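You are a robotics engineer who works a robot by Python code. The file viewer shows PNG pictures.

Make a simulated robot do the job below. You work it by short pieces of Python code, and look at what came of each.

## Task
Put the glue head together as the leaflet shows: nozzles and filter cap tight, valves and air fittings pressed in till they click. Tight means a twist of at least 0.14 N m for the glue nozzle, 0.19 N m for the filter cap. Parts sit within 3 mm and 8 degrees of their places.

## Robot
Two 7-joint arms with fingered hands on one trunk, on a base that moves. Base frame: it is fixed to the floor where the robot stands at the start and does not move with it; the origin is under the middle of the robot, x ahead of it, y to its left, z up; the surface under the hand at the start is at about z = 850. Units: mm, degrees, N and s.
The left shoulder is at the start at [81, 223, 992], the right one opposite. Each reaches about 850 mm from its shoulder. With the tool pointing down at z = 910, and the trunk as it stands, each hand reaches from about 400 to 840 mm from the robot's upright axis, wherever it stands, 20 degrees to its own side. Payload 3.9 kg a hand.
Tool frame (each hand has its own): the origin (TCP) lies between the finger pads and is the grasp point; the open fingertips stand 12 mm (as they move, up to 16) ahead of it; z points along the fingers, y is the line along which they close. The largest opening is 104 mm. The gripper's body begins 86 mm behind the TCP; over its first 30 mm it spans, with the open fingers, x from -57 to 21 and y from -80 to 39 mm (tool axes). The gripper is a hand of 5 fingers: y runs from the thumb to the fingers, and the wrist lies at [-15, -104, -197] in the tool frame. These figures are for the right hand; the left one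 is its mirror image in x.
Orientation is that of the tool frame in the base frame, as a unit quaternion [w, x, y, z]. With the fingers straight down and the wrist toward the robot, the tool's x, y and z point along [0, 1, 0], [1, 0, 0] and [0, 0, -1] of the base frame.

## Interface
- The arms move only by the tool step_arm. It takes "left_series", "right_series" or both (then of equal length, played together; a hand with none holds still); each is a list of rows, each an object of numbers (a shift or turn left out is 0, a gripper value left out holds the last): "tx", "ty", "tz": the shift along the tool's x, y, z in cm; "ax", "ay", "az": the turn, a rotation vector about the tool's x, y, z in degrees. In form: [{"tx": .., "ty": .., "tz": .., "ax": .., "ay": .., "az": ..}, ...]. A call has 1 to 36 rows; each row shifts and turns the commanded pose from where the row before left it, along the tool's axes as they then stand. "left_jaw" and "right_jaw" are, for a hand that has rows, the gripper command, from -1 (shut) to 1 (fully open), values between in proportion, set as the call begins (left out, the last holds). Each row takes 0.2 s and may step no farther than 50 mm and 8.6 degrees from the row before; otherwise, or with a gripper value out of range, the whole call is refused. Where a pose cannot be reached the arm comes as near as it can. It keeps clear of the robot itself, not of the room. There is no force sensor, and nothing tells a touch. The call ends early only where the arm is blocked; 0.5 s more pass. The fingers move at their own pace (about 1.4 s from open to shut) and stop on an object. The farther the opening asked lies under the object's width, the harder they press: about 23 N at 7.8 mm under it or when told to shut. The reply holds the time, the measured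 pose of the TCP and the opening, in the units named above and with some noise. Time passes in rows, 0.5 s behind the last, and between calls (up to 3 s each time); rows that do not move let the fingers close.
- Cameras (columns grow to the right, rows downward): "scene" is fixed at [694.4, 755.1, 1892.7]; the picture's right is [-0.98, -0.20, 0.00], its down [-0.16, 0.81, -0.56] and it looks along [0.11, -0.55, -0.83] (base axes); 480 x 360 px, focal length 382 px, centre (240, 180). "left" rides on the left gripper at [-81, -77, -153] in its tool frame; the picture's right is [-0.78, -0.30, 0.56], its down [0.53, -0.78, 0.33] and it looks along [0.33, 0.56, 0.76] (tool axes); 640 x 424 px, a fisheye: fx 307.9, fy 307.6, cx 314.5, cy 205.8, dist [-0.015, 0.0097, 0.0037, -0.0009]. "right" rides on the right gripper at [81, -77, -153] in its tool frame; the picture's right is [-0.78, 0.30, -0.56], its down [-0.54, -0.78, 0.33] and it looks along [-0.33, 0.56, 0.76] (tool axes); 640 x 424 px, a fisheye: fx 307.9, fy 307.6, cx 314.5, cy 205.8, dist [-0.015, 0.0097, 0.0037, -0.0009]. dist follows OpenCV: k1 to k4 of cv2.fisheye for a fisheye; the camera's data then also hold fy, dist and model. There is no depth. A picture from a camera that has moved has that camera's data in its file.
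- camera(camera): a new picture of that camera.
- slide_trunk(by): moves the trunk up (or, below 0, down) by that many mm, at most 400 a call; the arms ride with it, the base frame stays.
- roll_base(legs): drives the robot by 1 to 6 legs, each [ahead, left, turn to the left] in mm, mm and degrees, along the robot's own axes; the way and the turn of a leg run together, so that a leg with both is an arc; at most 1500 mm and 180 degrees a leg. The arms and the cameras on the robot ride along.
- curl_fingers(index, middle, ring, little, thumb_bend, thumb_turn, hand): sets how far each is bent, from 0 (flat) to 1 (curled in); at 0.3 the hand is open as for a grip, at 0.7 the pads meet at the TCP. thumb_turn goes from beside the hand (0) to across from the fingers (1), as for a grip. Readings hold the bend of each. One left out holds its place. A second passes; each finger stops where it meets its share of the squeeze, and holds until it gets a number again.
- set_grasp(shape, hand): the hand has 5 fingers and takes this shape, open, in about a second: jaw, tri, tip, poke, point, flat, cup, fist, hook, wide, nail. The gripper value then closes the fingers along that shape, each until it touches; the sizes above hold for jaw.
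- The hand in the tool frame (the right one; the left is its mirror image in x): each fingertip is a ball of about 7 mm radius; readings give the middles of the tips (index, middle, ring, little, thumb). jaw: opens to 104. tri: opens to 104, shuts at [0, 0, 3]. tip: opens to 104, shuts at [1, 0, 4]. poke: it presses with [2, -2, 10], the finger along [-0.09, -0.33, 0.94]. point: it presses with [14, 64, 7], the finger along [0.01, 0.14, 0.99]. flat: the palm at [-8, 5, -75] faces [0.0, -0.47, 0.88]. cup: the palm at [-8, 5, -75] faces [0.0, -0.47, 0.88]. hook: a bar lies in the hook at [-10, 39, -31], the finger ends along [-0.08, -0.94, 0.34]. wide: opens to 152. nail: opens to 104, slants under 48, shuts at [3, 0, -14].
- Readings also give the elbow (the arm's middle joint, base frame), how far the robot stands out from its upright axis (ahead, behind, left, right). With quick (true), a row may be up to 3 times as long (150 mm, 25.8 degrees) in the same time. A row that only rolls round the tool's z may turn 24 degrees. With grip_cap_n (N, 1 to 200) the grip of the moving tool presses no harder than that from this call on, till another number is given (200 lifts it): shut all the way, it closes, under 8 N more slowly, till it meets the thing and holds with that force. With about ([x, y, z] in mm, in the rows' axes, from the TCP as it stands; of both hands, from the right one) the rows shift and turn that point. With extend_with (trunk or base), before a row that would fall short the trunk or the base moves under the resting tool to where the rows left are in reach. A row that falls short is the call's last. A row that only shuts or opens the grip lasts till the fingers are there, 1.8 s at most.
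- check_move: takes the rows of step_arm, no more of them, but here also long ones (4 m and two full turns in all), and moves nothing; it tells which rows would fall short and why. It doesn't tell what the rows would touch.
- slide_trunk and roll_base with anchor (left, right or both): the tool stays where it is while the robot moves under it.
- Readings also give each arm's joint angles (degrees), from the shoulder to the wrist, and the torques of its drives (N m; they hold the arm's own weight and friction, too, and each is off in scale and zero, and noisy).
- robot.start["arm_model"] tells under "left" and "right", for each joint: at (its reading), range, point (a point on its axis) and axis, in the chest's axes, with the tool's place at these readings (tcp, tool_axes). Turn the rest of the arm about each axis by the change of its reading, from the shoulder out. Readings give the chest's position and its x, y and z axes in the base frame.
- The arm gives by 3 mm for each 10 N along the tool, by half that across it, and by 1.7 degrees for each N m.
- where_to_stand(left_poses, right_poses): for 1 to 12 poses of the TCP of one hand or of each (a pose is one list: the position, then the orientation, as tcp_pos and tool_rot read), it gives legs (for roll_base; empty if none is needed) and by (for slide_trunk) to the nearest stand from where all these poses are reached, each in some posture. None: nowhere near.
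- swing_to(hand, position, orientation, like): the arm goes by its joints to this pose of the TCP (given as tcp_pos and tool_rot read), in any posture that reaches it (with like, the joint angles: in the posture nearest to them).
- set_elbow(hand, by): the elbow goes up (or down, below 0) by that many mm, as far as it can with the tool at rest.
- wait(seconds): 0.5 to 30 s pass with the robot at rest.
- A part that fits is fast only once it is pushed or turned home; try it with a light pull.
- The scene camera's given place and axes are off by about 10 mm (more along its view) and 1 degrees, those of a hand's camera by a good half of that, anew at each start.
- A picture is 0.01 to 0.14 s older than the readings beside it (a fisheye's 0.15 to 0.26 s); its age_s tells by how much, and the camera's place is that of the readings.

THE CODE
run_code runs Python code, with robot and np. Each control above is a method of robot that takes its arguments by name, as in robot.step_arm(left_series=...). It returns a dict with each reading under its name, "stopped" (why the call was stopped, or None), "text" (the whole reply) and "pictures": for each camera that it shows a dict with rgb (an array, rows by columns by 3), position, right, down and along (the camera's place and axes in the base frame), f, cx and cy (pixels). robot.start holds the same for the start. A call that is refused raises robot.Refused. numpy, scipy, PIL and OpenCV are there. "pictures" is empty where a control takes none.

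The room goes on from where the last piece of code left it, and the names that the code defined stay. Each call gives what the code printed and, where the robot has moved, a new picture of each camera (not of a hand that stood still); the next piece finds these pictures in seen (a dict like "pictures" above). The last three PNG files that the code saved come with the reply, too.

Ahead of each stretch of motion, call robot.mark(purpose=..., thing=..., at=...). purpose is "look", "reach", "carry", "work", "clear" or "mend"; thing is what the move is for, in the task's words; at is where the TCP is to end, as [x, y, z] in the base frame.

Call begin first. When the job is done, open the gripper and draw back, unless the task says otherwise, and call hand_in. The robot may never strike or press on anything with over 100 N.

Request:
begin()

```text
The code runs in /workdir/runs/start0.
time: 0.0
left_tcp_pos: [412.5, 228.3, 1152.6]
left_tool_rot: [-0.001, 0.707, 0.707, -0.001]
left_width: 103.4
left_shape: jaw
left_bend: [0.3, 0.3, 0.3, 0.3, 0.3, 0.97]
left_fingertips: [[-6.0, 58.2, 3.5], [11.4, 58.5, 4.3], [27.4, 59.7, 0.1], [43.4, 56.4, -18.5], [-0.2, -58.9, 1.9]]
left_joint angles: [144.6, 49.0, -65.8, 103.1, 98.7, -115.3, 56.5]
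left_joint torques: [8.92, -4.62, 3.8, -3.17, -0.58, 0.54, 0.03]
left_elbow: [249.9, 458.8, 1145.6]
right_tcp_pos: [573.1, -257.0, 1195.8]
right_tool_rot: [0.0, 0.707, 0.707, 0.0]
right_width: 103.4
right_shape: jaw
right_bend: [0.3, 0.3, 0.3, 0.3, 0.3, 0.97]
right_fingertips: [[5.5, 58.1, 3.2], [-10.4, 59.0, 3.7], [-27.7, 58.4, -1.1], [-43.1, 57.2, -18.8], [0.2, -59.2, 1.8]]
right_joint angles: [136.2, 31.4, -59.9, 62.1, -107.7, 111.6, -154.0]
right_joint torques: [13.54, -4.03, 5.08, 0.01, -0.53, -0.93, 0.03]
right_elbow: [322.0, -378.4, 1153.3]
trunk travel left (down, up): [-125.0, 266.0]
robot x, y, heading: [0.3, -1.6, 0.1]
stands out: [651.0, 439.0, 535.0, 456.0]
chest position: [44.4, -0.3, 1000.9]
chest axes: [[0.968, 0.0, -0.251], [0.0, 1.0, -0.0002], [0.251, 0.0002, 0.968]]
at 0 s; pictures: scene, right, left
```

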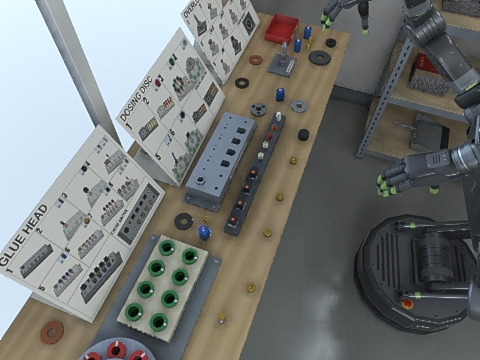

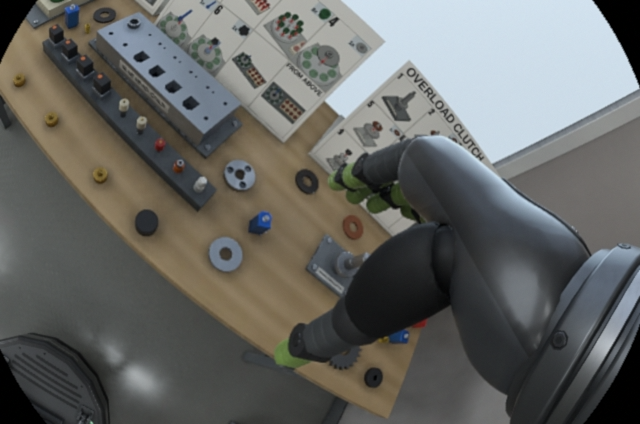

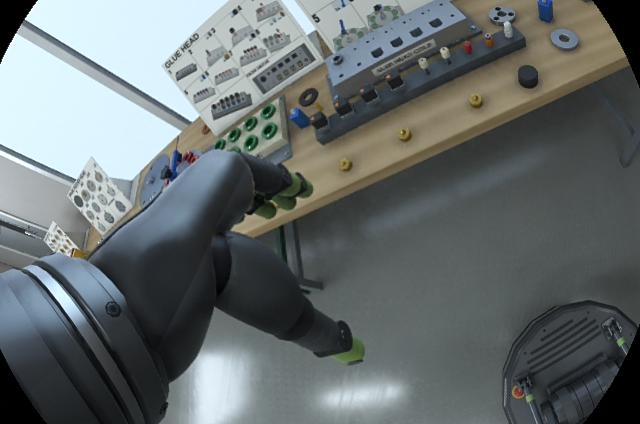

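```python
from PIL import Image
import cv2, json
print(robot.start.keys())
for k,p in robot.start['pictures'].items():
    print(k,{a:(b if a!='rgb' else b.shape) for a,b in p.items()})
    Image.fromarray(p['rgb']).save(f'start_{k}.png')
print(robot.start['arm_model'])
def up(p,box,s,name):
    im=Image.fromarray(p['rgb'] if isinstance(p,dict) else p).crop(box)
    im=im.resize((int(im.width*s),int(im.height*s)),Image.LANCZOS); im.save(name)
P=robot.start['pictures']
up(P['scene'],(0,100,200,340),5,'a.png')
up(P['scene'],(150,60,340,340),4,'b.png')
up(P['left'],(150,0,350,150),6,'c.png')
```

```text
dict_keys(['stopped', 'text', 'time', 'left_tcp_pos', 'left_tool_rot', 'left_width', 'left_shape', 'left_bend', 'left_fingertips', 'left_joint angles', 'left_joint torques', 'left_elbow', 'right_tcp_pos', 'right_tool_rot', 'right_width', 'right_shape', 'right_bend', 'right_fingertips', 'right_joint angles', 'right_joint torques', 'right_elbow', 'trunk travel left (down, up)', 'robot x, y, heading', 'stands out', 'chest position', 'chest axes', 'pictures', 'arm_model'])
scene {'position': array([ 694.4,  755.1, 1892.7]), 'right': array([-0.9801, -0.1983,  0.    ]), 'down': array([-0.1639,  0.8102, -0.5628]), 'along': array([ 0.1116, -0.5516, -0.8266]), 'f': 381.6, 'cx': 240.0, 'cy': 180.0, 'age_s': 0.08, 'rgb': (360, 480, 3)}
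right {'position': array([ 497.8, -175.1, 1349.4]), 'right': array([ 0.2963, -0.7762,  0.5565]), 'down': array([-0.777 , -0.5347, -0.3321]), 'along': array([ 0.5554, -0.334 , -0.7615]), 'f': 307.9, 'cx': 314.5, 'cy': 205.8, 'fy': 307.6, 'dist': array([-0.015 ,  0.0097,  0.0037, -0.0009]), 'model': 'fisheye', 'age_s': 0.228, 'rgb': (424, 640, 3)}
left {'position': array([ 335.7,  146.4, 1306.5]), 'right': array([-0.2953, -0.7777, -0.555 ]), 'down': array([-0.7784,  0.5326, -0.3322]), 'along': array([ 0.554 ,  0.3339, -0.7626]), 'f': 307.9, 'cx': 314.5, 'cy': 205.8, 'fy': 307.6, 'dist': array([-0.015 ,  0.0097,  0.0037, -0.0009]), 'model': 'fisheye', 'age_s': 0.186, 'rgb': (424, 640, 3)}
{'left': {'at': [144.6, 49.02, -65.82, 103.06, 98.65, -115.27, 56.48], 'range': [[-66.0, 170.0], [-23.0, 147.0], [-147.0, 147.0], [2.0, 144.0], [-164.0, 164.0], [-115.0, 115.0], [-172.0, 172.0]], 'point': [[37.6, 153.4, 0.2], [37.6, 222.9, 0.2], [74.8, 297.1, 52.9], [162.9, 458.2, 191.7], [168.2, 397.3, 269.3], [163.3, 242.3, 404.4], [206.4, 242.3, 370.2]], 'axis': [[0.0, -1.0, -0.0002], [-0.8165, -0.0001, 0.5774], [-0.3786, -0.7549, -0.5355], [0.9234, -0.2685, -0.2743], [0.0239, 0.7535, -0.657], [-0.5176, -0.5529, -0.6529], [-0.7836, 0.0, 0.6213]], 'slides': [False, False, False, False, False, False, False], 'tcp': [314.1, 227.3, 239.8], 'tool_axes': [[-0.0005, 1.0, -0.0006], [0.9677, 0.0006, 0.2519], [0.2519, -0.0005, -0.9677]]}, 'right': {'at': [136.21, 31.44, -59.93, 62.08, -107.71, 111.59, -153.97], 'range': [[-66.0, 170.0], [-23.0, 147.0], [-147.0, 147.0], [2.0, 144.0], [-164.0, 164.0], [-115.0, 115.0], [-172.0, 172.0]], 'point': [[37.6, -153.7, 0.2], [37.6, -223.2, 0.2], [95.5, -274.5, 60.8], [229.6, -379.4, 215.8], [262.8, -356.0, 305.9], [310.3, -272.1, 487.5], [353.4, -272.1, 453.3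]], 'axis': [[0.0, -1.0, -0.0002], [0.7234, 0.0002, -0.6904], [0.5891, -0.5217, 0.6171], [-0.8065, -0.4276, 0.4084], [0.231, 0.408, 0.8833], [-0.2731, 0.8985, -0.3436], [0.7834, 0.0004, -0.6216]], 'slides': [False, False, False, False, False, False, False], 'tcp': [461.0, -257.0, 322.9], 'tool_axes': [[-0.0004, 1.0, 0.0001], [0.9678, 0.0003, 0.2515], [0.2515, 0.0002, -0.9678]]}}
at 0 s; pictures: a.png, b.png, c.png
```

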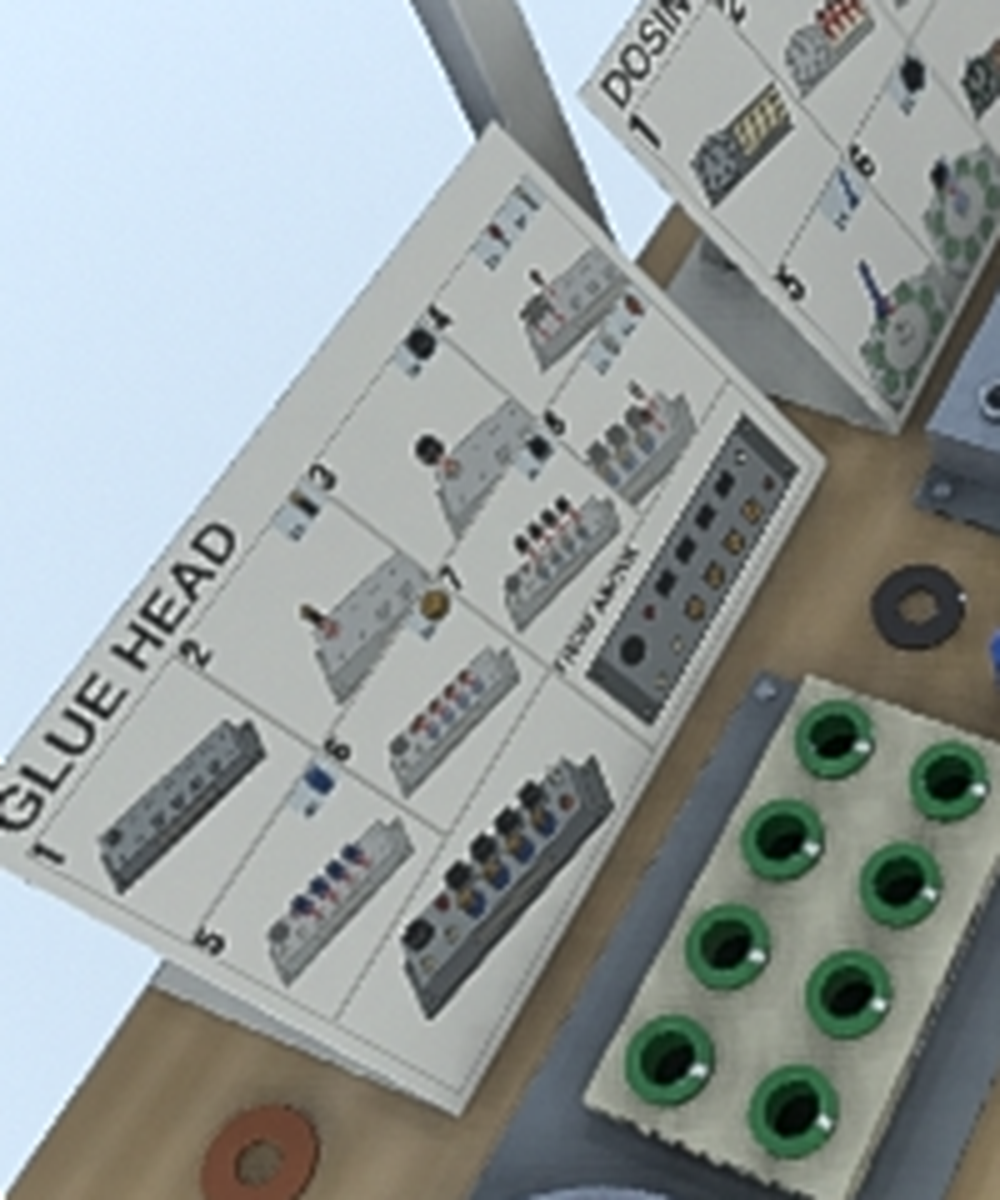

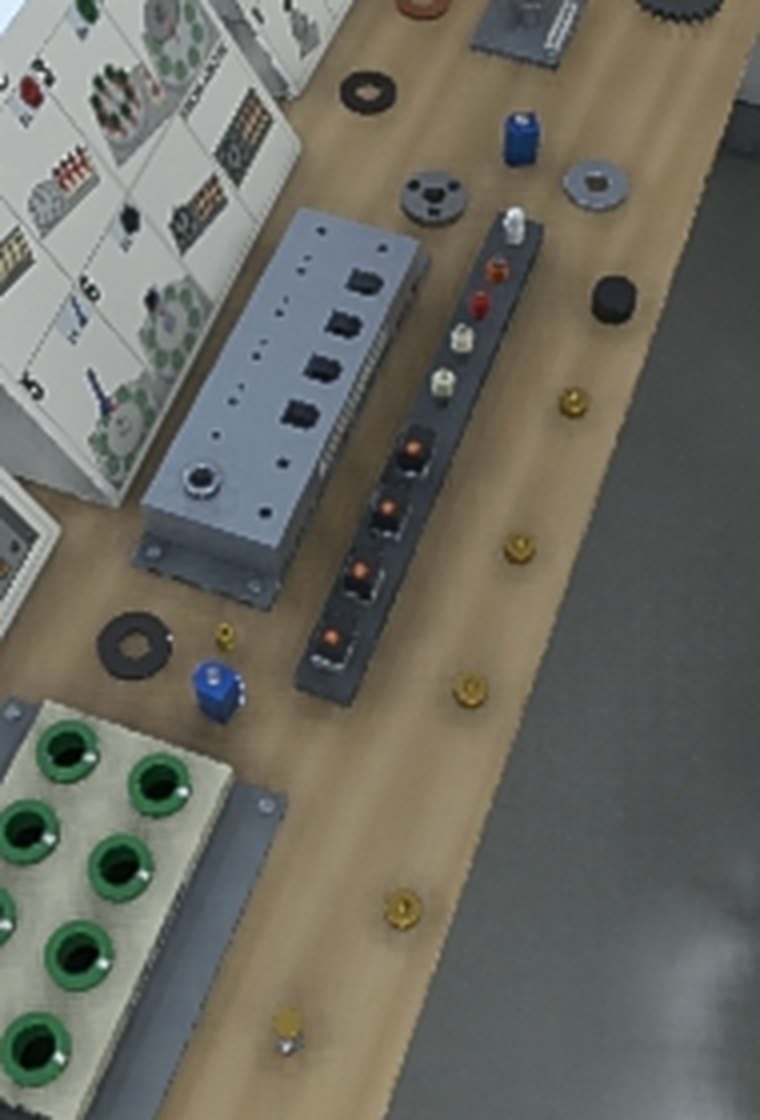

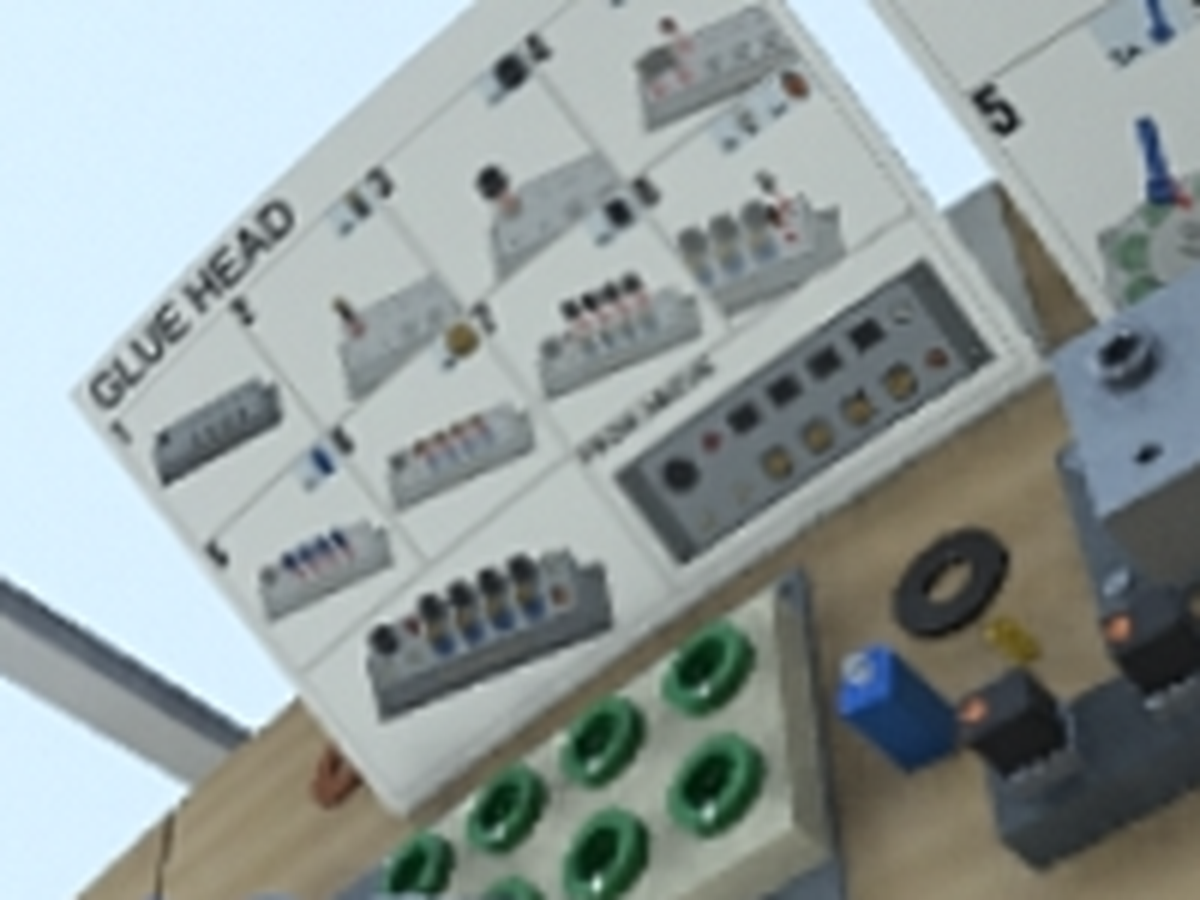

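```python
from scipy.spatial.transform import Rotation as Rot
def q2R(q): return Rot.from_quat([q[1],q[2],q[3],q[0]]).as_matrix()
def R2q(R):
    q=Rot.from_matrix(R).as_quat(); return [q[3],q[0],q[1],q[2]]
def camR(p): return np.array([p['right'],p['down'],p['along']]).T
def ray(p,u,v):
    if 'dist' in p:
        K=np.array([[p['f'],0,p['cx']],[0,p['fy'],p['cy']],[0,0,1.]])
        x=(u-p['cx'])/p['f']; y=(v-p['cy'])/p['fy']; td=np.hypot(x,y); th=td; k=p['dist']
        for i in range(20):
            f=th*(1+k[0]*th**2+k[1]*th**4+k[2]*th**6+k[3]*th**8)-td
            th-=f/(1+3*k[0]*th**2+5*k[1]*th**4+7*k[2]*th**6+9*k[3]*th**8)
        s=np.sin(th)/max(td,1e-9); d=np.array([x*s,y*s,np.cos(th)])
    else:
        d=np.array([(u-p['cx'])/p['f'],(v-p['cy'])/p['f'],1.]); d/=np.linalg.norm(d)
    return camR(p)@d
def proj(p,X):
    X=np.asarray(X,float); c=(X-p['position'])@camR(p)
    if 'dist' in p:
        r=np.hypot(c[...,0],c[...,1]); th=np.arctan2(r,c[...,2]); k=p['dist']
        td=th*(1+k[0]*th**2+k[1]*th**4+k[2]*th**6+k[3]*th**8); s=td/np.maximum(r,1e-9)
        return np.stack([p['cx']+p['f']*c[...,0]*s,p['cy']+p['fy']*c[...,1]*s],-1)
    return np.stack([p['cx']+p['f']*c[...,0]/c[...,2],p['cy']+p['f']*c[...,1]/c[...,2]],-1)
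def onz(p,u,v,z):
    d=ray(p,u,v); return p['position']+d*(z-p['position'][2])/d[2]
def tri(obs):
    A=np.zeros((3,3)); b=np.zeros(3)
    for p,u,v in obs:
        d=ray(p,u,v); M=np.eye(3)-np.outer(d,d); A+=M; b+=M@p['position']
    X=np.linalg.solve(A,b)
    return X,[np.round(proj(p,X)-[u,v],1) for p,u,v in obs]
def avg(cam,n=8):
    ps=[robot.camera(camera=cam)['pictures'][cam] for i in range(n)]
    p=dict(ps[-1]); p['rgb']=np.mean([q['rgb'].astype(float) for q in ps],0).round().astype(np.uint8)
    for k in ['position','right','down','along']: p[k]=np.mean([q[k] for q in ps],0)
    U,_,Vt=np.linalg.svd(camR(p)); R=U@Vt; p['right'],p['down'],p['along']=R.T
    return p
def ortho(p,z,x0,x1,y0,y1,s,name=None,grid=50):
    # top view: up = +x, left = +y
    xs=np.arange(x1,x0,-1/s); ys=np.arange(y1,y0,-1/s)
    X=np.stack(list(np.meshgrid(xs,ys,indexing='ij'))+[np.full((len(xs),len(ys)),z)],-1)
    uv=proj(p,X).astype(np.float32)
    im=cv2.remap(p['rgb'],uv[...,0],uv[...,1],cv2.INTER_CUBIC)
    if grid:
        for x in np.arange(np.ceil(x0/grid)*grid,x1,grid):
            r=int(round((x1-x)*s)); cv2.line(im,(0,r),(12,r),(255,0,0),1); cv2.putText(im,str(int(x)),(14,r+4),0,0.4,(255,0,0),1)
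        for y in np.arange(np.ceil(y0/grid)*grid,y1,grid):
            c=int(round((y1-y)*s)); cv2.line(im,(c,0),(c,12),(255,0,0),1); cv2.putText(im,str(int(y)),(c-12,24),0,0.4,(255,0,0),1)
    if name: Image.fromarray(im).save(name)
    return im
S0=avg('scene',10); L0=avg('left',8); R0=avg('right',8)
for n,o in dict(cap=[(S0,303.3,134.5),(R0,147,220),(L0,528,73)],noz1=[(S0,293,160),(R0,100,174),(L0,475.5,99)],noz2=[(S0,279.5,196.5),(R0,51.5,119),(L0,404,133)],noz3=[(S0,267.5,232),(R0,19,79),(L0,345,163)],wash=[(S0,298.5,106),(R0,226,254),(L0,564,39)],ring=[(S0,183.3,221),(R0,105,15),(L0,308.5,97)]).items():
    print(n,tri(o))
ortho(S0,850,400,1100,-650,900,1.0,'a.png')
up(R0,(0,0,320,280),4,'b.png')
up(L0,(280,0,620,190),4,'c.png')
```

```text
cap (array([ 641.16605827, -134.62007231,  877.3257318 ]), [array([2.6, 5. ]), array([3.8, 1.2]), array([-1.9, -8.5])])
noz1 (array([661.96467204, -23.26923782, 871.25624031]), [array([2.9, 4.8]), array([3.1, 0.3]), array([-1.1, -8.3])])
noz2 (array([687.32170882, 121.6557924 , 869.45779362]), [array([2.8, 3.9]), array([2.1, 0.3]), array([-0.8, -6.6])])
noz3 (array([706.50065274, 247.06052861, 869.53841753]), [array([2.6, 2.9]), array([1.6, 0.9]), array([-1.4, -4.9])])
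wash (array([ 672.02306555, -278.69623099,  858.73834057]), [array([2.4, 6.4]), array([5.5, 0.6]), array([-1.4, -8.6])])
ring (array([963.85250972, 256.81116633, 856.25559287]), [array([2.4, 3.5]), array([1.9, 2. ]), array([-2.6, -4.1])])
at 0 s; pictures: a.png, b.png, c.png
```

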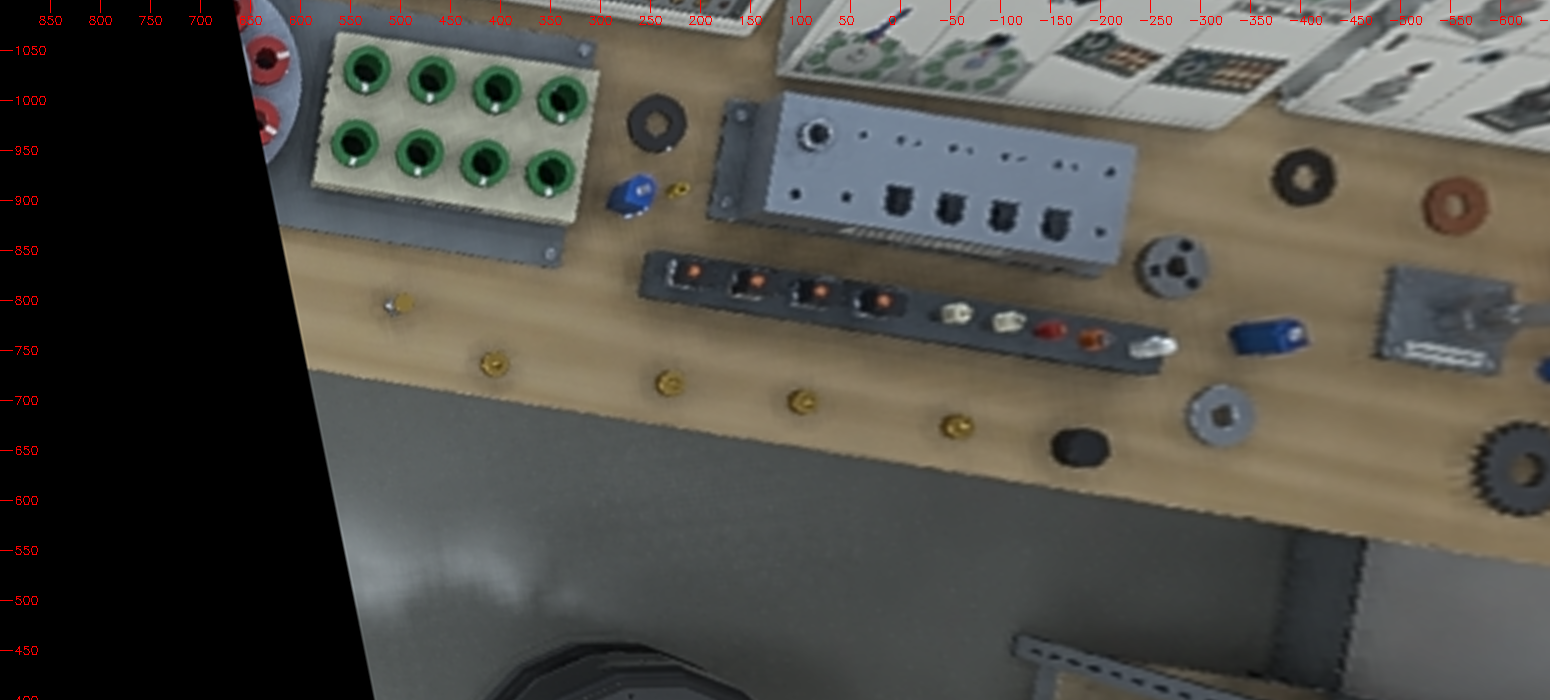

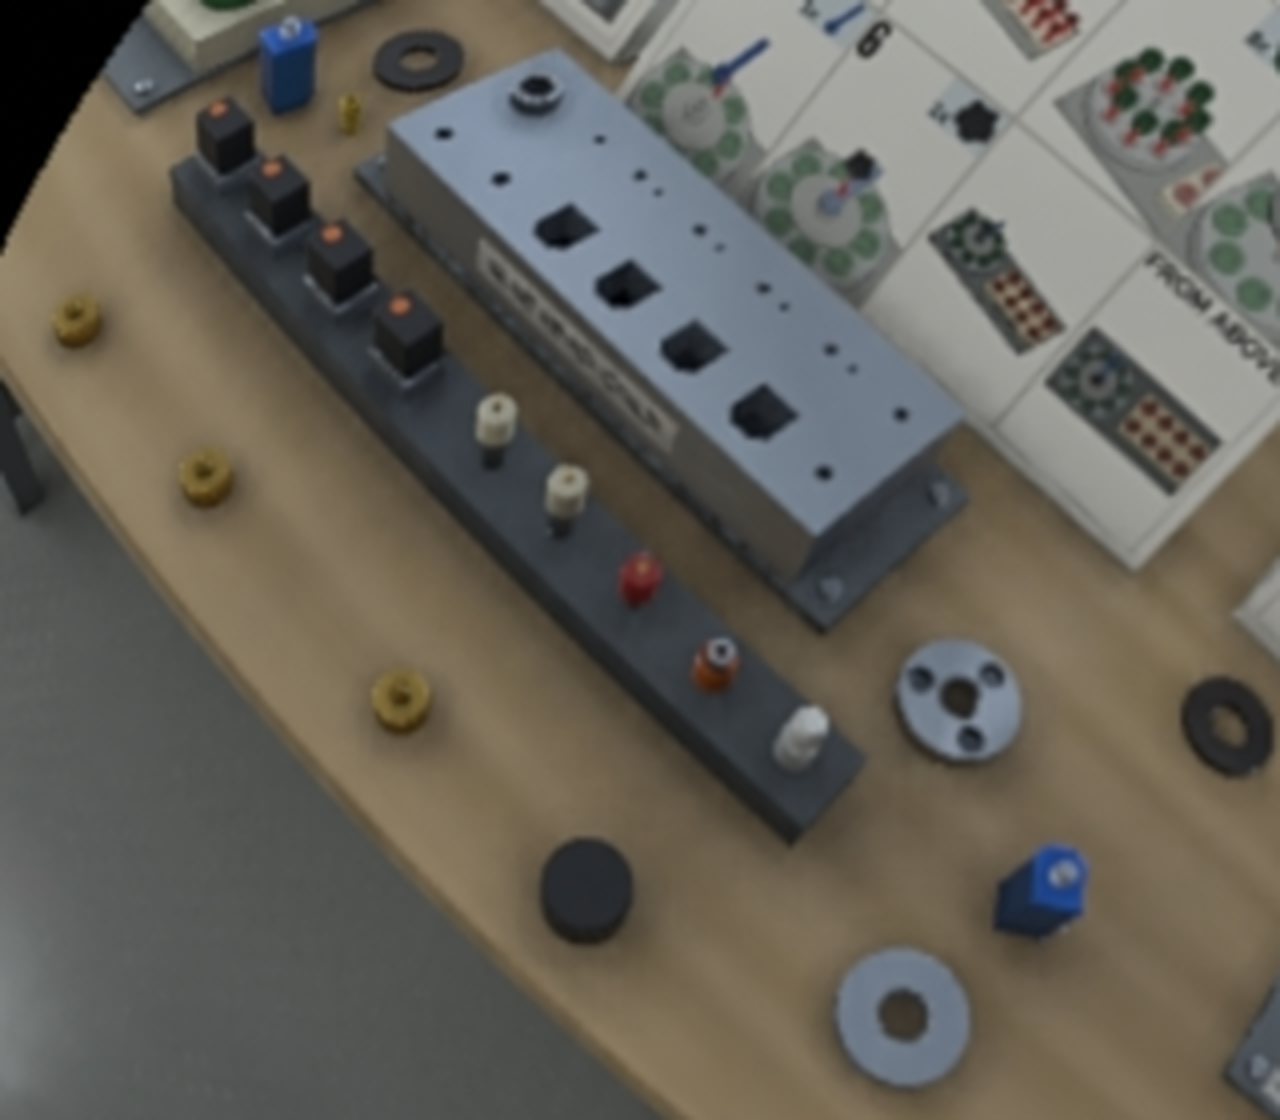

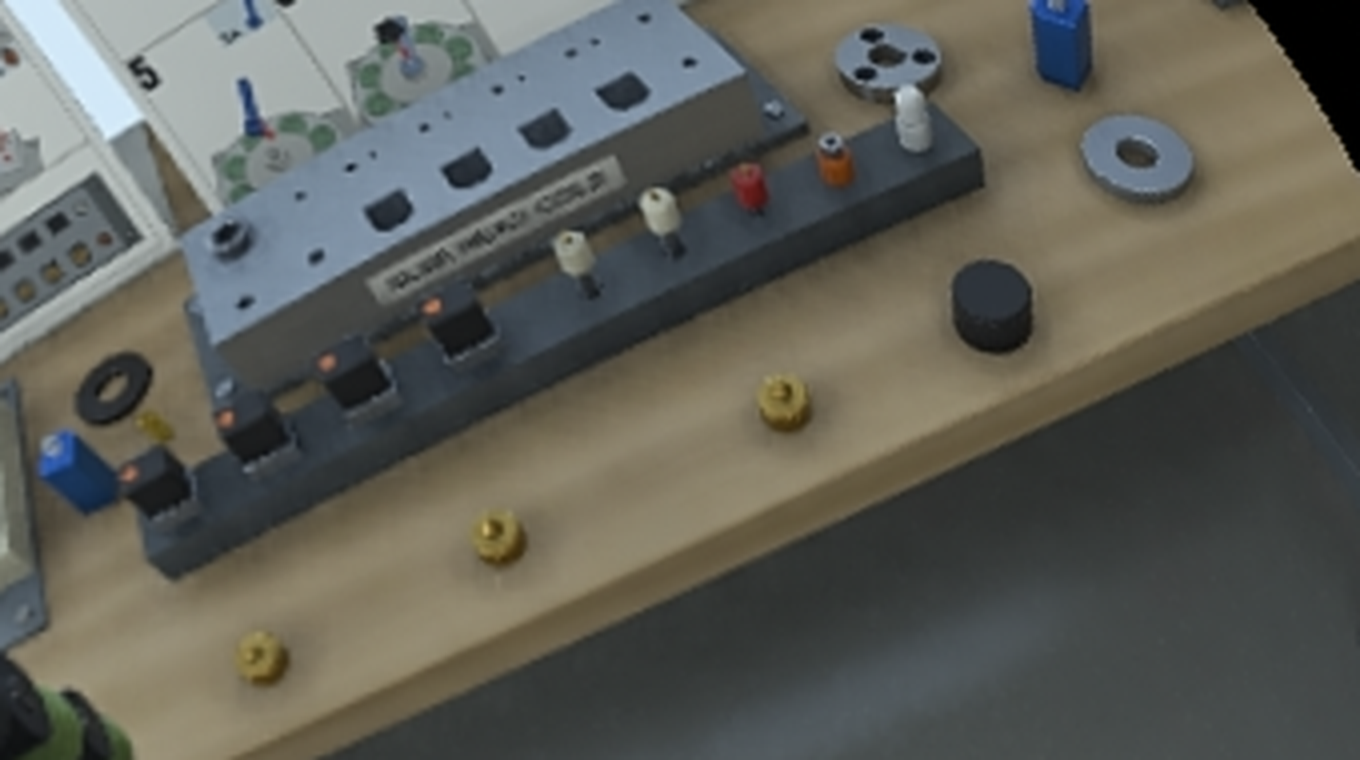

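```python
def rectview(p,uc,vc,f,W,H,upv=np.array([0,0,1.]),name=None):
    a=ray(p,uc,vc); r=np.cross(a,upv); r/=np.linalg.norm(r); d=np.cross(a,r)
    uu,vv=np.meshgrid(np.arange(W)-W/2,np.arange(H)-H/2)
    X=p['position']+(a*f+uu[...,None]*r+vv[...,None]*d)
    uv=proj(p,X).astype(np.float32)
    im=cv2.remap(p['rgb'],uv[...,0],uv[...,1],cv2.INTER_CUBIC)
    if name: Image.fromarray(im).save(name)
    return im
cs=[(S0,98.5,124),(S0,165,191.5),(S0,92,322.5)]
cl=[None,(L0,323.5,61),(L0,216.5,136.5)]
print(tri([cs[1],cl[1]]),tri([cs[2],cl[2]]))
print(tri([(S0,-4,270),(L0,162,65)]))
src=np.float32([[-4,270],[98.5,124],[165,191.5],[92,322.5]]); dst=np.float32([[0,0],[1400,0],[1400,1000],[0,1000]])
im=cv2.warpPerspective(S0['rgb'],cv2.getPerspectiveTransform(src,dst),(1400,1000),flags=cv2.INTER_CUBIC); Image.fromarray(im).save('a.png')
rectview(L0,245,60,2200,1400,1000,name='b.png')
up(R0,(280,250,460,424),5,'c.png')
```

```text
(array([1056.7378035 ,  165.20992383,  849.83987507]), [array([1. , 3.9]), array([ 0.7, -4.6])]) (array([1127.64812025,  584.03498226,  840.62977397]), [array([0.7, 1.7]), array([ 0.2, -1.5])])
(array([1276.22621816,  558.94919375, 1098.18265824]), [array([-0.3, -1.3]), array([-0.1,  0.9])])
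at 0 s; pictures: a.png, b.png, c.png
```

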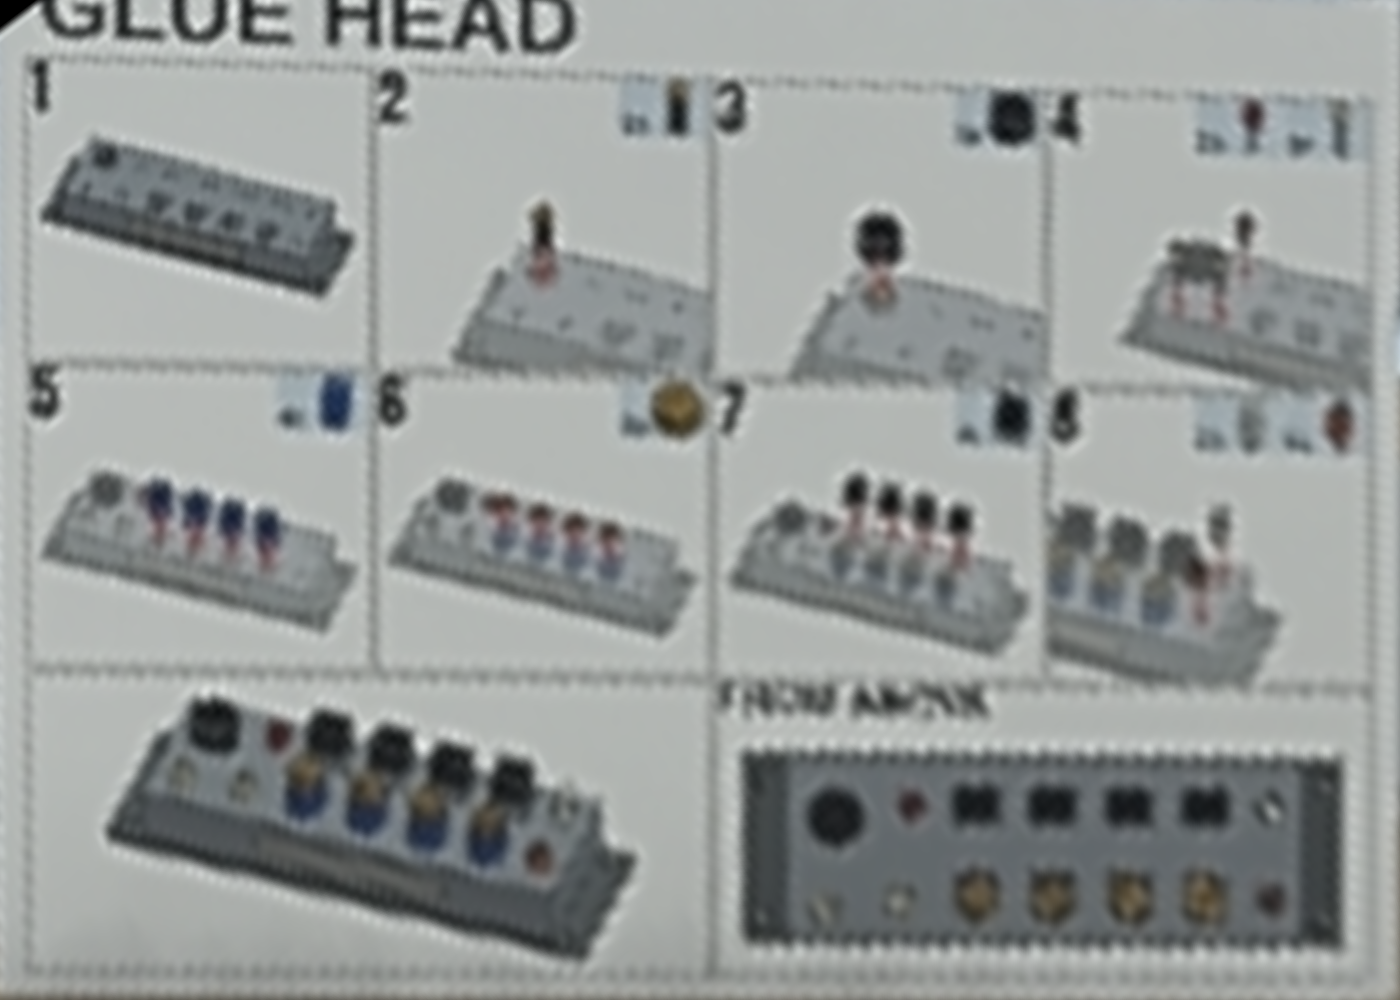

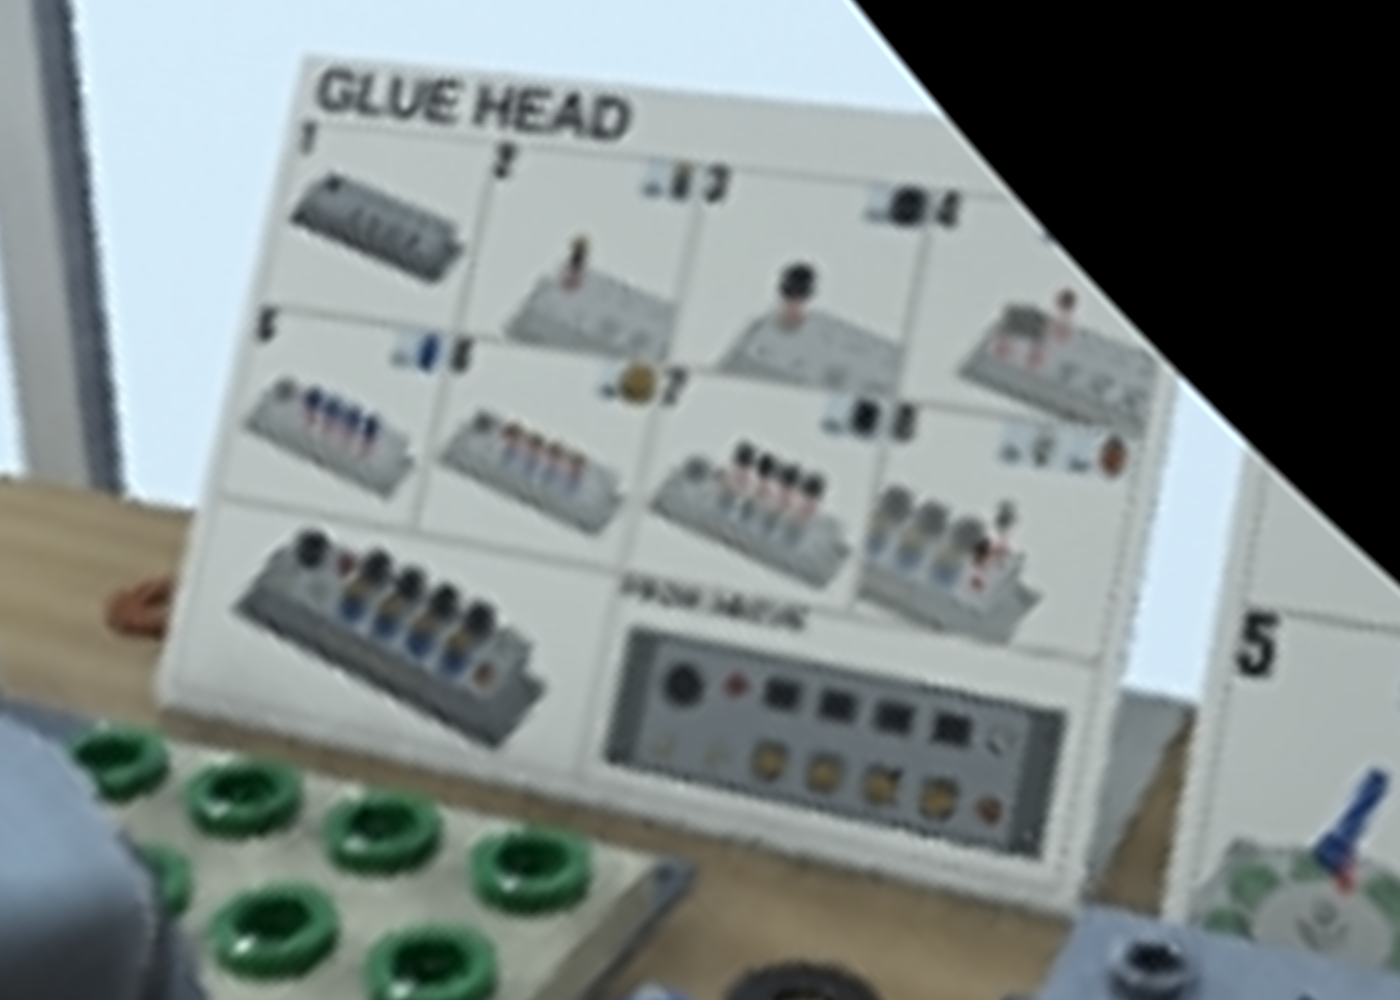

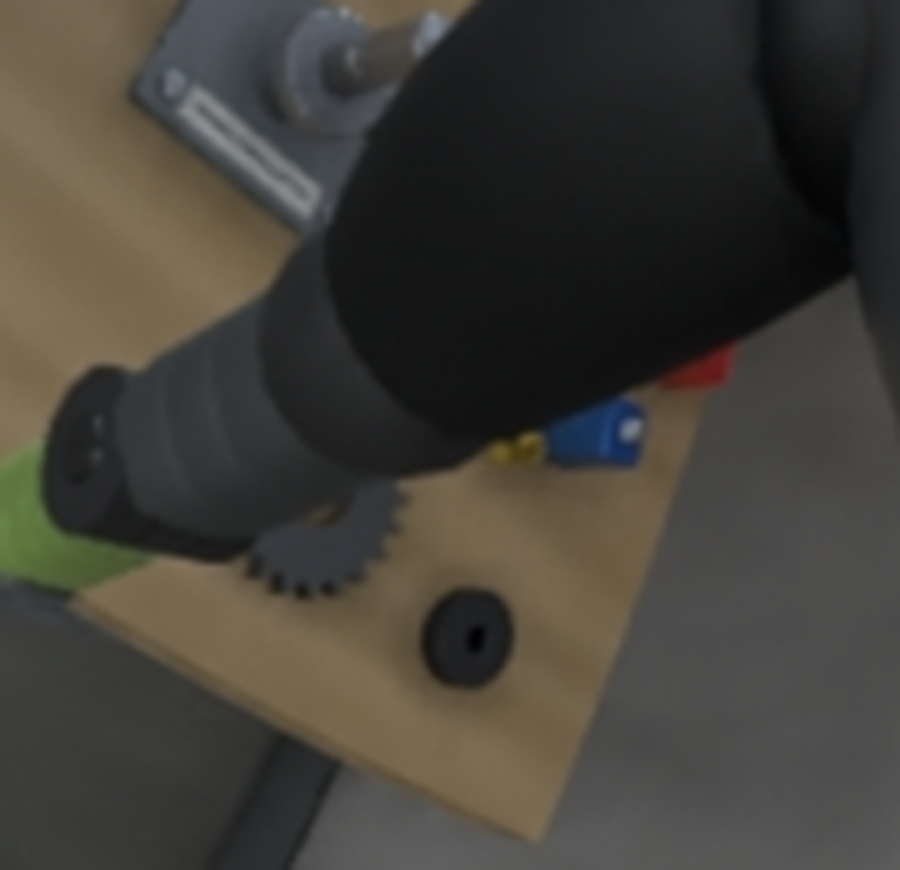

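```python
up(S0,(230,0,360,130),8,'a.png')
up(S0,(150,190,290,360),7,'b.png')
ortho(S0,850,400,1100,-1050,-100,1.4,'c.png')
```

```text
at 0 s; pictures: a.png, b.png, c.png
```

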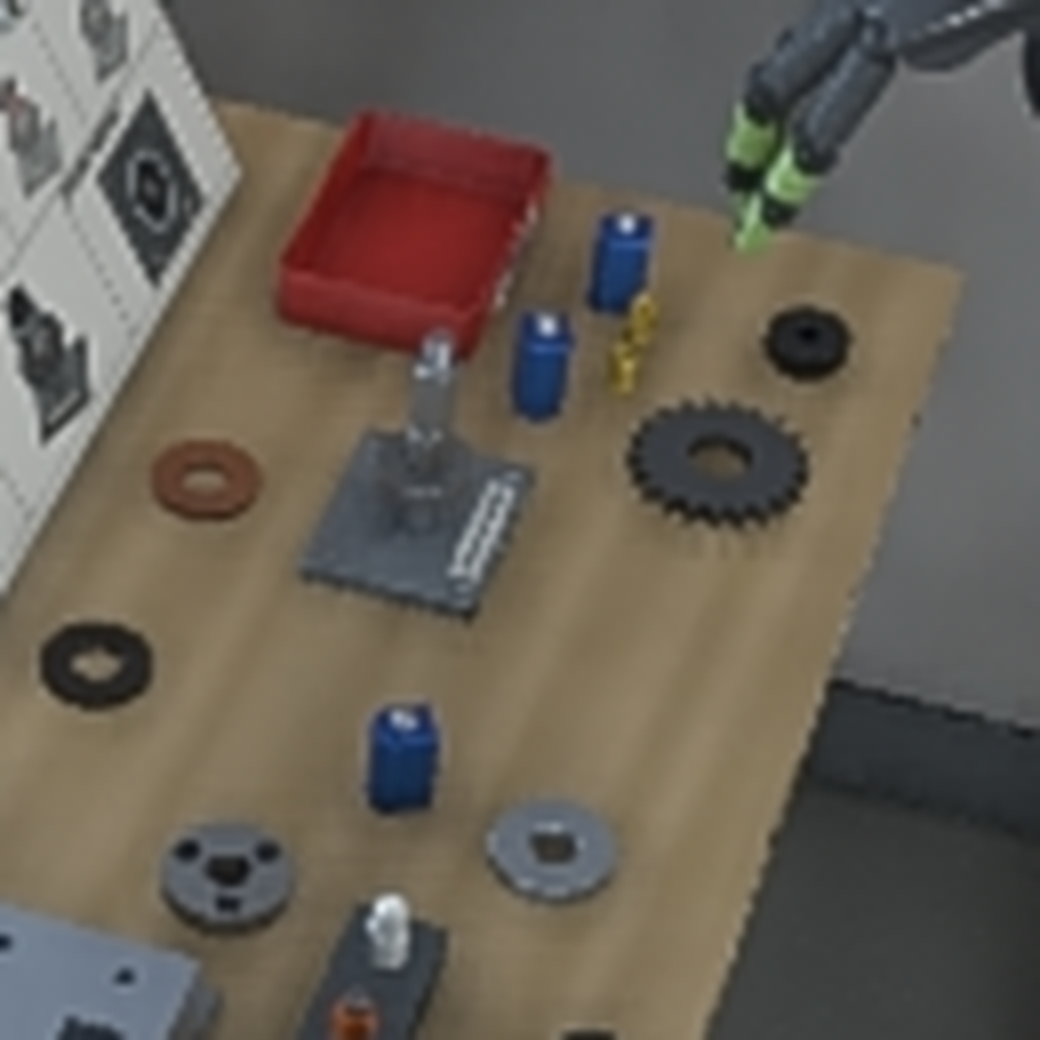

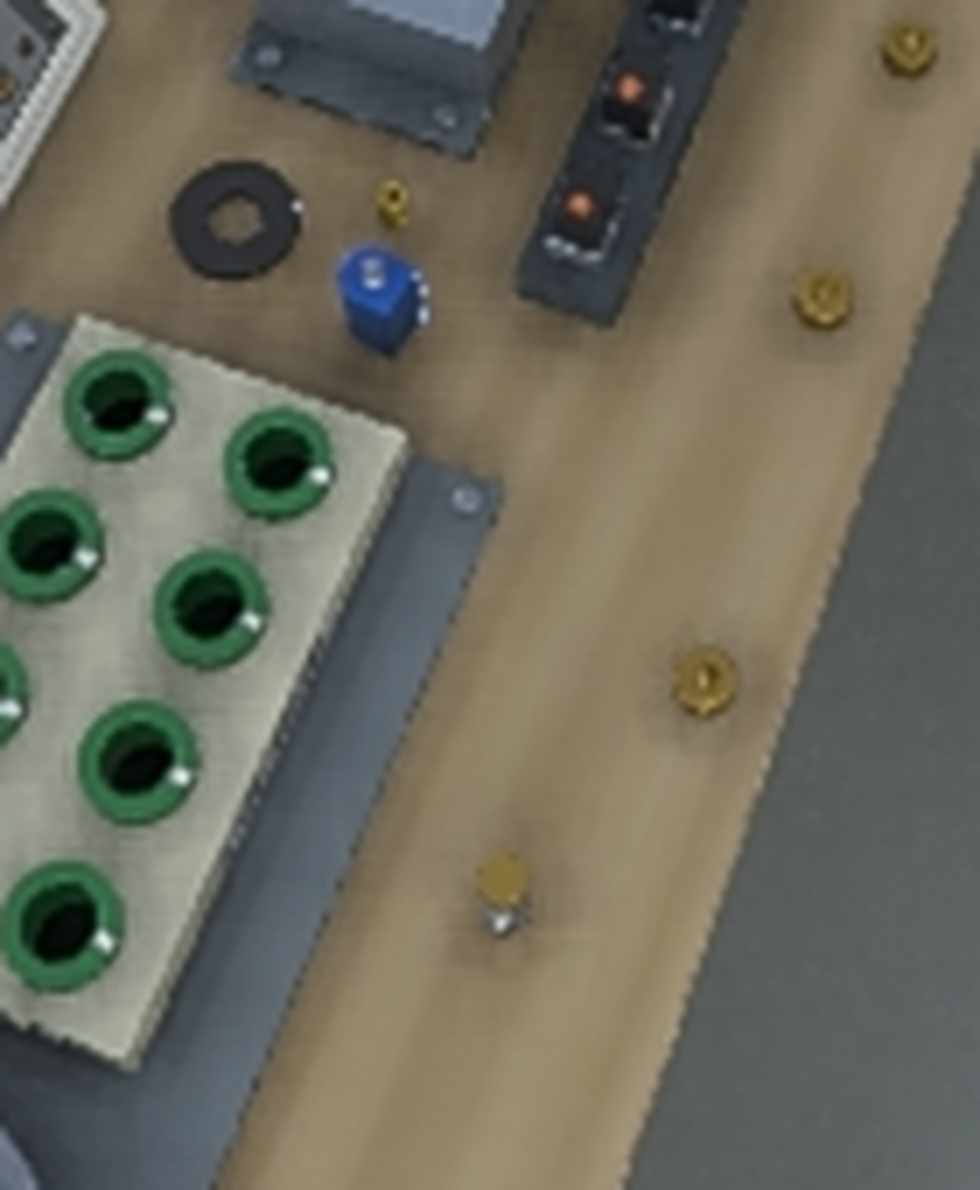

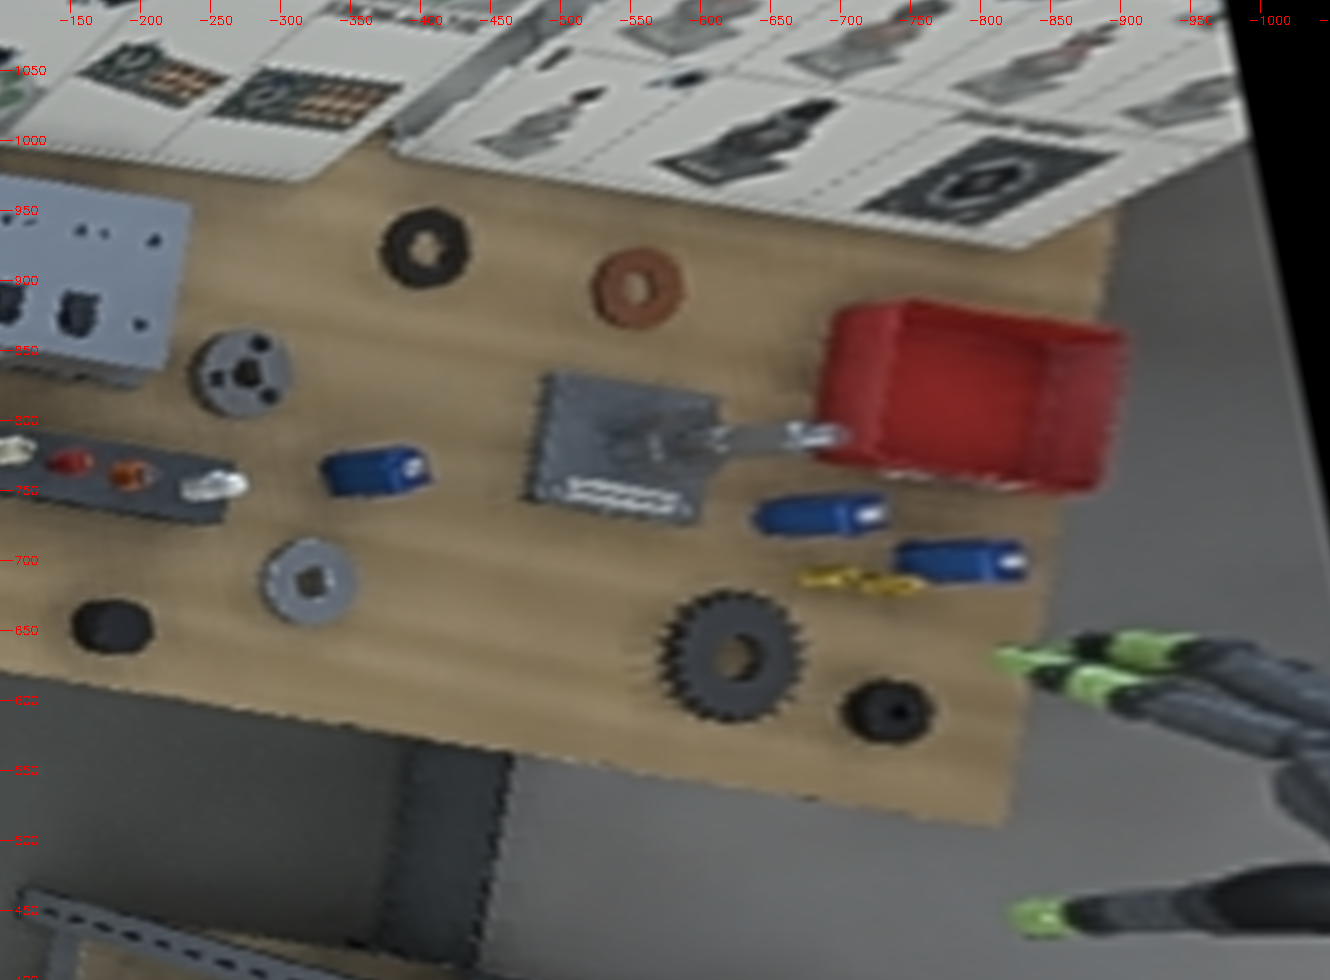

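```python
AM=robot.start['arm_model']
from scipy.optimize import least_squares
def fk(h,q,full=False):
    m=AM[h]; R=np.eye(3); t=np.zeros(3); pts=[]; axs=[]
    for i in range(7):
        a=np.array(m['axis'][i]); a/=np.linalg.norm(a); p=np.array(m['point'][i])
        pts.append(R@p+t); axs.append(R@a)
        Ri=Rot.from_rotvec(a*np.radians(q[i]-m['at'][i])).as_matrix(); ti=p-Ri@p
        t=R@ti+t; R=R@Ri
    P=R@np.array(m['tcp'])+t; Rt=R@np.array(m['tool_axes']).T
    return (P,Rt,np.array(pts),np.array(axs)) if full else (P,Rt)
def Rz(a): return Rot.from_euler('z',a,degrees=True).as_matrix()
RD=np.array([[0,1,0],[1,0,0],[0,0,-1.]])
def Rdown(yaw): return Rz(yaw)@RD
def ik(h,P,R,cp,cR,q0):
    Pc=cR.T@(np.array(P)-cp); Rc=cR.T@R; rg=np.array(AM[h]['range']); q=np.array(q0,float)
    lo,hi=rg[:,0]+2,rg[:,1]-2
    for it in range(80):
        p,r,pts,axs=fk(h,q,True)
        e=np.r_[Pc-p,200*Rot.from_matrix(Rc@r.T).as_rotvec()]
        if np.linalg.norm(e)<0.5: break
        J=np.array([np.r_[np.cross(axs[i],p-pts[i]),200*axs[i]] for i in range(7)]).T
        w=np.ones(7)
        for k in range(3):
            Jw=J*w; dq=w*(Jw.T@np.linalg.solve(Jw@Jw.T+100*np.eye(6),e)); dq=np.degrees(dq)
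            bad=((q<=lo+1e-6)&(dq<0))|((q>=hi-1e-6)&(dq>0))
            if not bad.any(): break
            w[bad]=0
        dq*=min(1,15/max(np.abs(dq).max(),1e-9)); q=np.clip(q+dq,lo,hi)
    return q,np.linalg.norm(e)
st=robot.start
cp=np.array(st['chest position']); cR=np.array(st['chest axes']).T
print(cp+cR@fk('left',st['left_joint angles'])[0])
def yawrange(h,P,cp,cR,y0):
    q,e=ik(h,P,Rdown(y0),cp,cR,AM[h]['at'])
    if e>2: return None
    out=[]
    for s in (-1,1):
        qq=q.copy(); y=y0
        while abs(y-y0)<200:
            qn,e=ik(h,P,Rdown(y+s*5),cp,cR,qq)
            if e>2: break
            qq=qn; y+=s*5
        out.append(y)
    return out,np.round(q)
for dz in (0,130,260):
  for d in (450,520,600,680):
    print(dz,d,[ (lat,yawrange('right',[d,lat,950],cp+[0,0,dz],cR,0)) for lat in (-200,0)])
print(robot.where_to_stand(left_poses=[[795,500,890]+R2q(Rdown(-8)),[950,100,940]+R2q(Rdown(-8))],right_poses=[[645,-140,865]+R2q(Rdown(-8)),[950,100,920]+R2q(Rdown(-8)),[700,-750,890]+R2q(Rdown(-30))]))
```

```text
[ 408.3287588   226.84508296 1154.02577944]
0 450 [(-200, ([-200, 50], array([ 107.,   54.,  -57.,  129., -103.,  105., -112.]))), (0, ([-200, 70], array([ 114.,   17.,  -69.,  115., -110.,  112.,  -90.])))]
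0 520 [(-200, ([-145, 40], array([ 106.,   49.,  -61.,  116., -110.,  100., -121.]))), (0, ([-110, 60], array([ 112.,   17.,  -70.,  103., -116.,  105., -102.])))]
0 600 [(-200, ([-120, 35], array([ 106.,   42.,  -64.,   98., -115.,   94., -131.]))), (0, ([-85, 50], array([ 112.,   14.,  -72.,   86., -120.,   97., -115.])))]
0 680 [(-200, ([-95, 25], array([ 108.,   33.,  -66.,   77., -118.,   87., -142.]))), (0, ([-55, 35], array([ 112.,    7.,  -72.,   63., -122.,   88., -128.])))]
130 450 [(-200, ([-200, 45], array([  89.,   60.,  -67.,  138., -124.,   92., -108.]))), (0, ([-200, 70], array([  99.,   19.,  -80.,  123., -127.,  106.,  -85.])))]
130 520 [(-200, ([-200, 40], array([  90.,   54.,  -68.,  123., -125.,   87., -116.]))), (0, ([-200, 60], array([  99.,   19.,  -79.,  110., -130.,   98.,  -96.])))]
130 600 [(-200, ([-155, 35], array([  92.,   47.,  -69.,  105., -126.,   82., -125.]))), (0, ([-100, 50], array([  99.,   16.,  -78.,   93., -131.,   90., -108.])))]
130 680 [(-200, ([-110, 25], array([  94.,   37.,  -70.,   84., -125.,   76., -136.]))), (0, ([-65, 40], array([  99.,   10.,  -77.,   71., -130.,   80., -121.])))]
260 450 [(-200, ([-200, 55], array([  72.,   60.,  -77.,  134., -148.,   79., -104.]))), (0, ([-200, 75], array([  84.,   20.,  -91.,  120., -148.,   98.,  -84.])))]
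260 520 [(-200, ([-200, 45], array([  75.,   54.,  -76.,  120., -143.,   74., -111.]))), (0, ([-200, 65], array([  84.,   20.,  -87.,  107., -146.,   89.,  -94.])))]
260 600 [(-200, ([-200, 35], array([  79.,   46.,  -75.,  102., -139.,   69., -121.]))), (0, ([-100, 55], array([  86.,   16.,  -84.,   90., -144.,   80., -105.])))]
260 680 [(-200, ([-105, 25], array([  82.,   36.,  -74.,   81., -134.,   63., -132.]))), (0, ([-60, 40], array([  88.,    9.,  -81.,   67., -140.,   70., -117.])))]
{'stopped': None, 'text': 'legs: [[300.0, 0.0, 0.0]]\nby: -100.0', 'legs': [[300.0, 0.0, 0.0]], 'by': -100.0, 'pictures': {}}
at 0 s; pictures: scene
```

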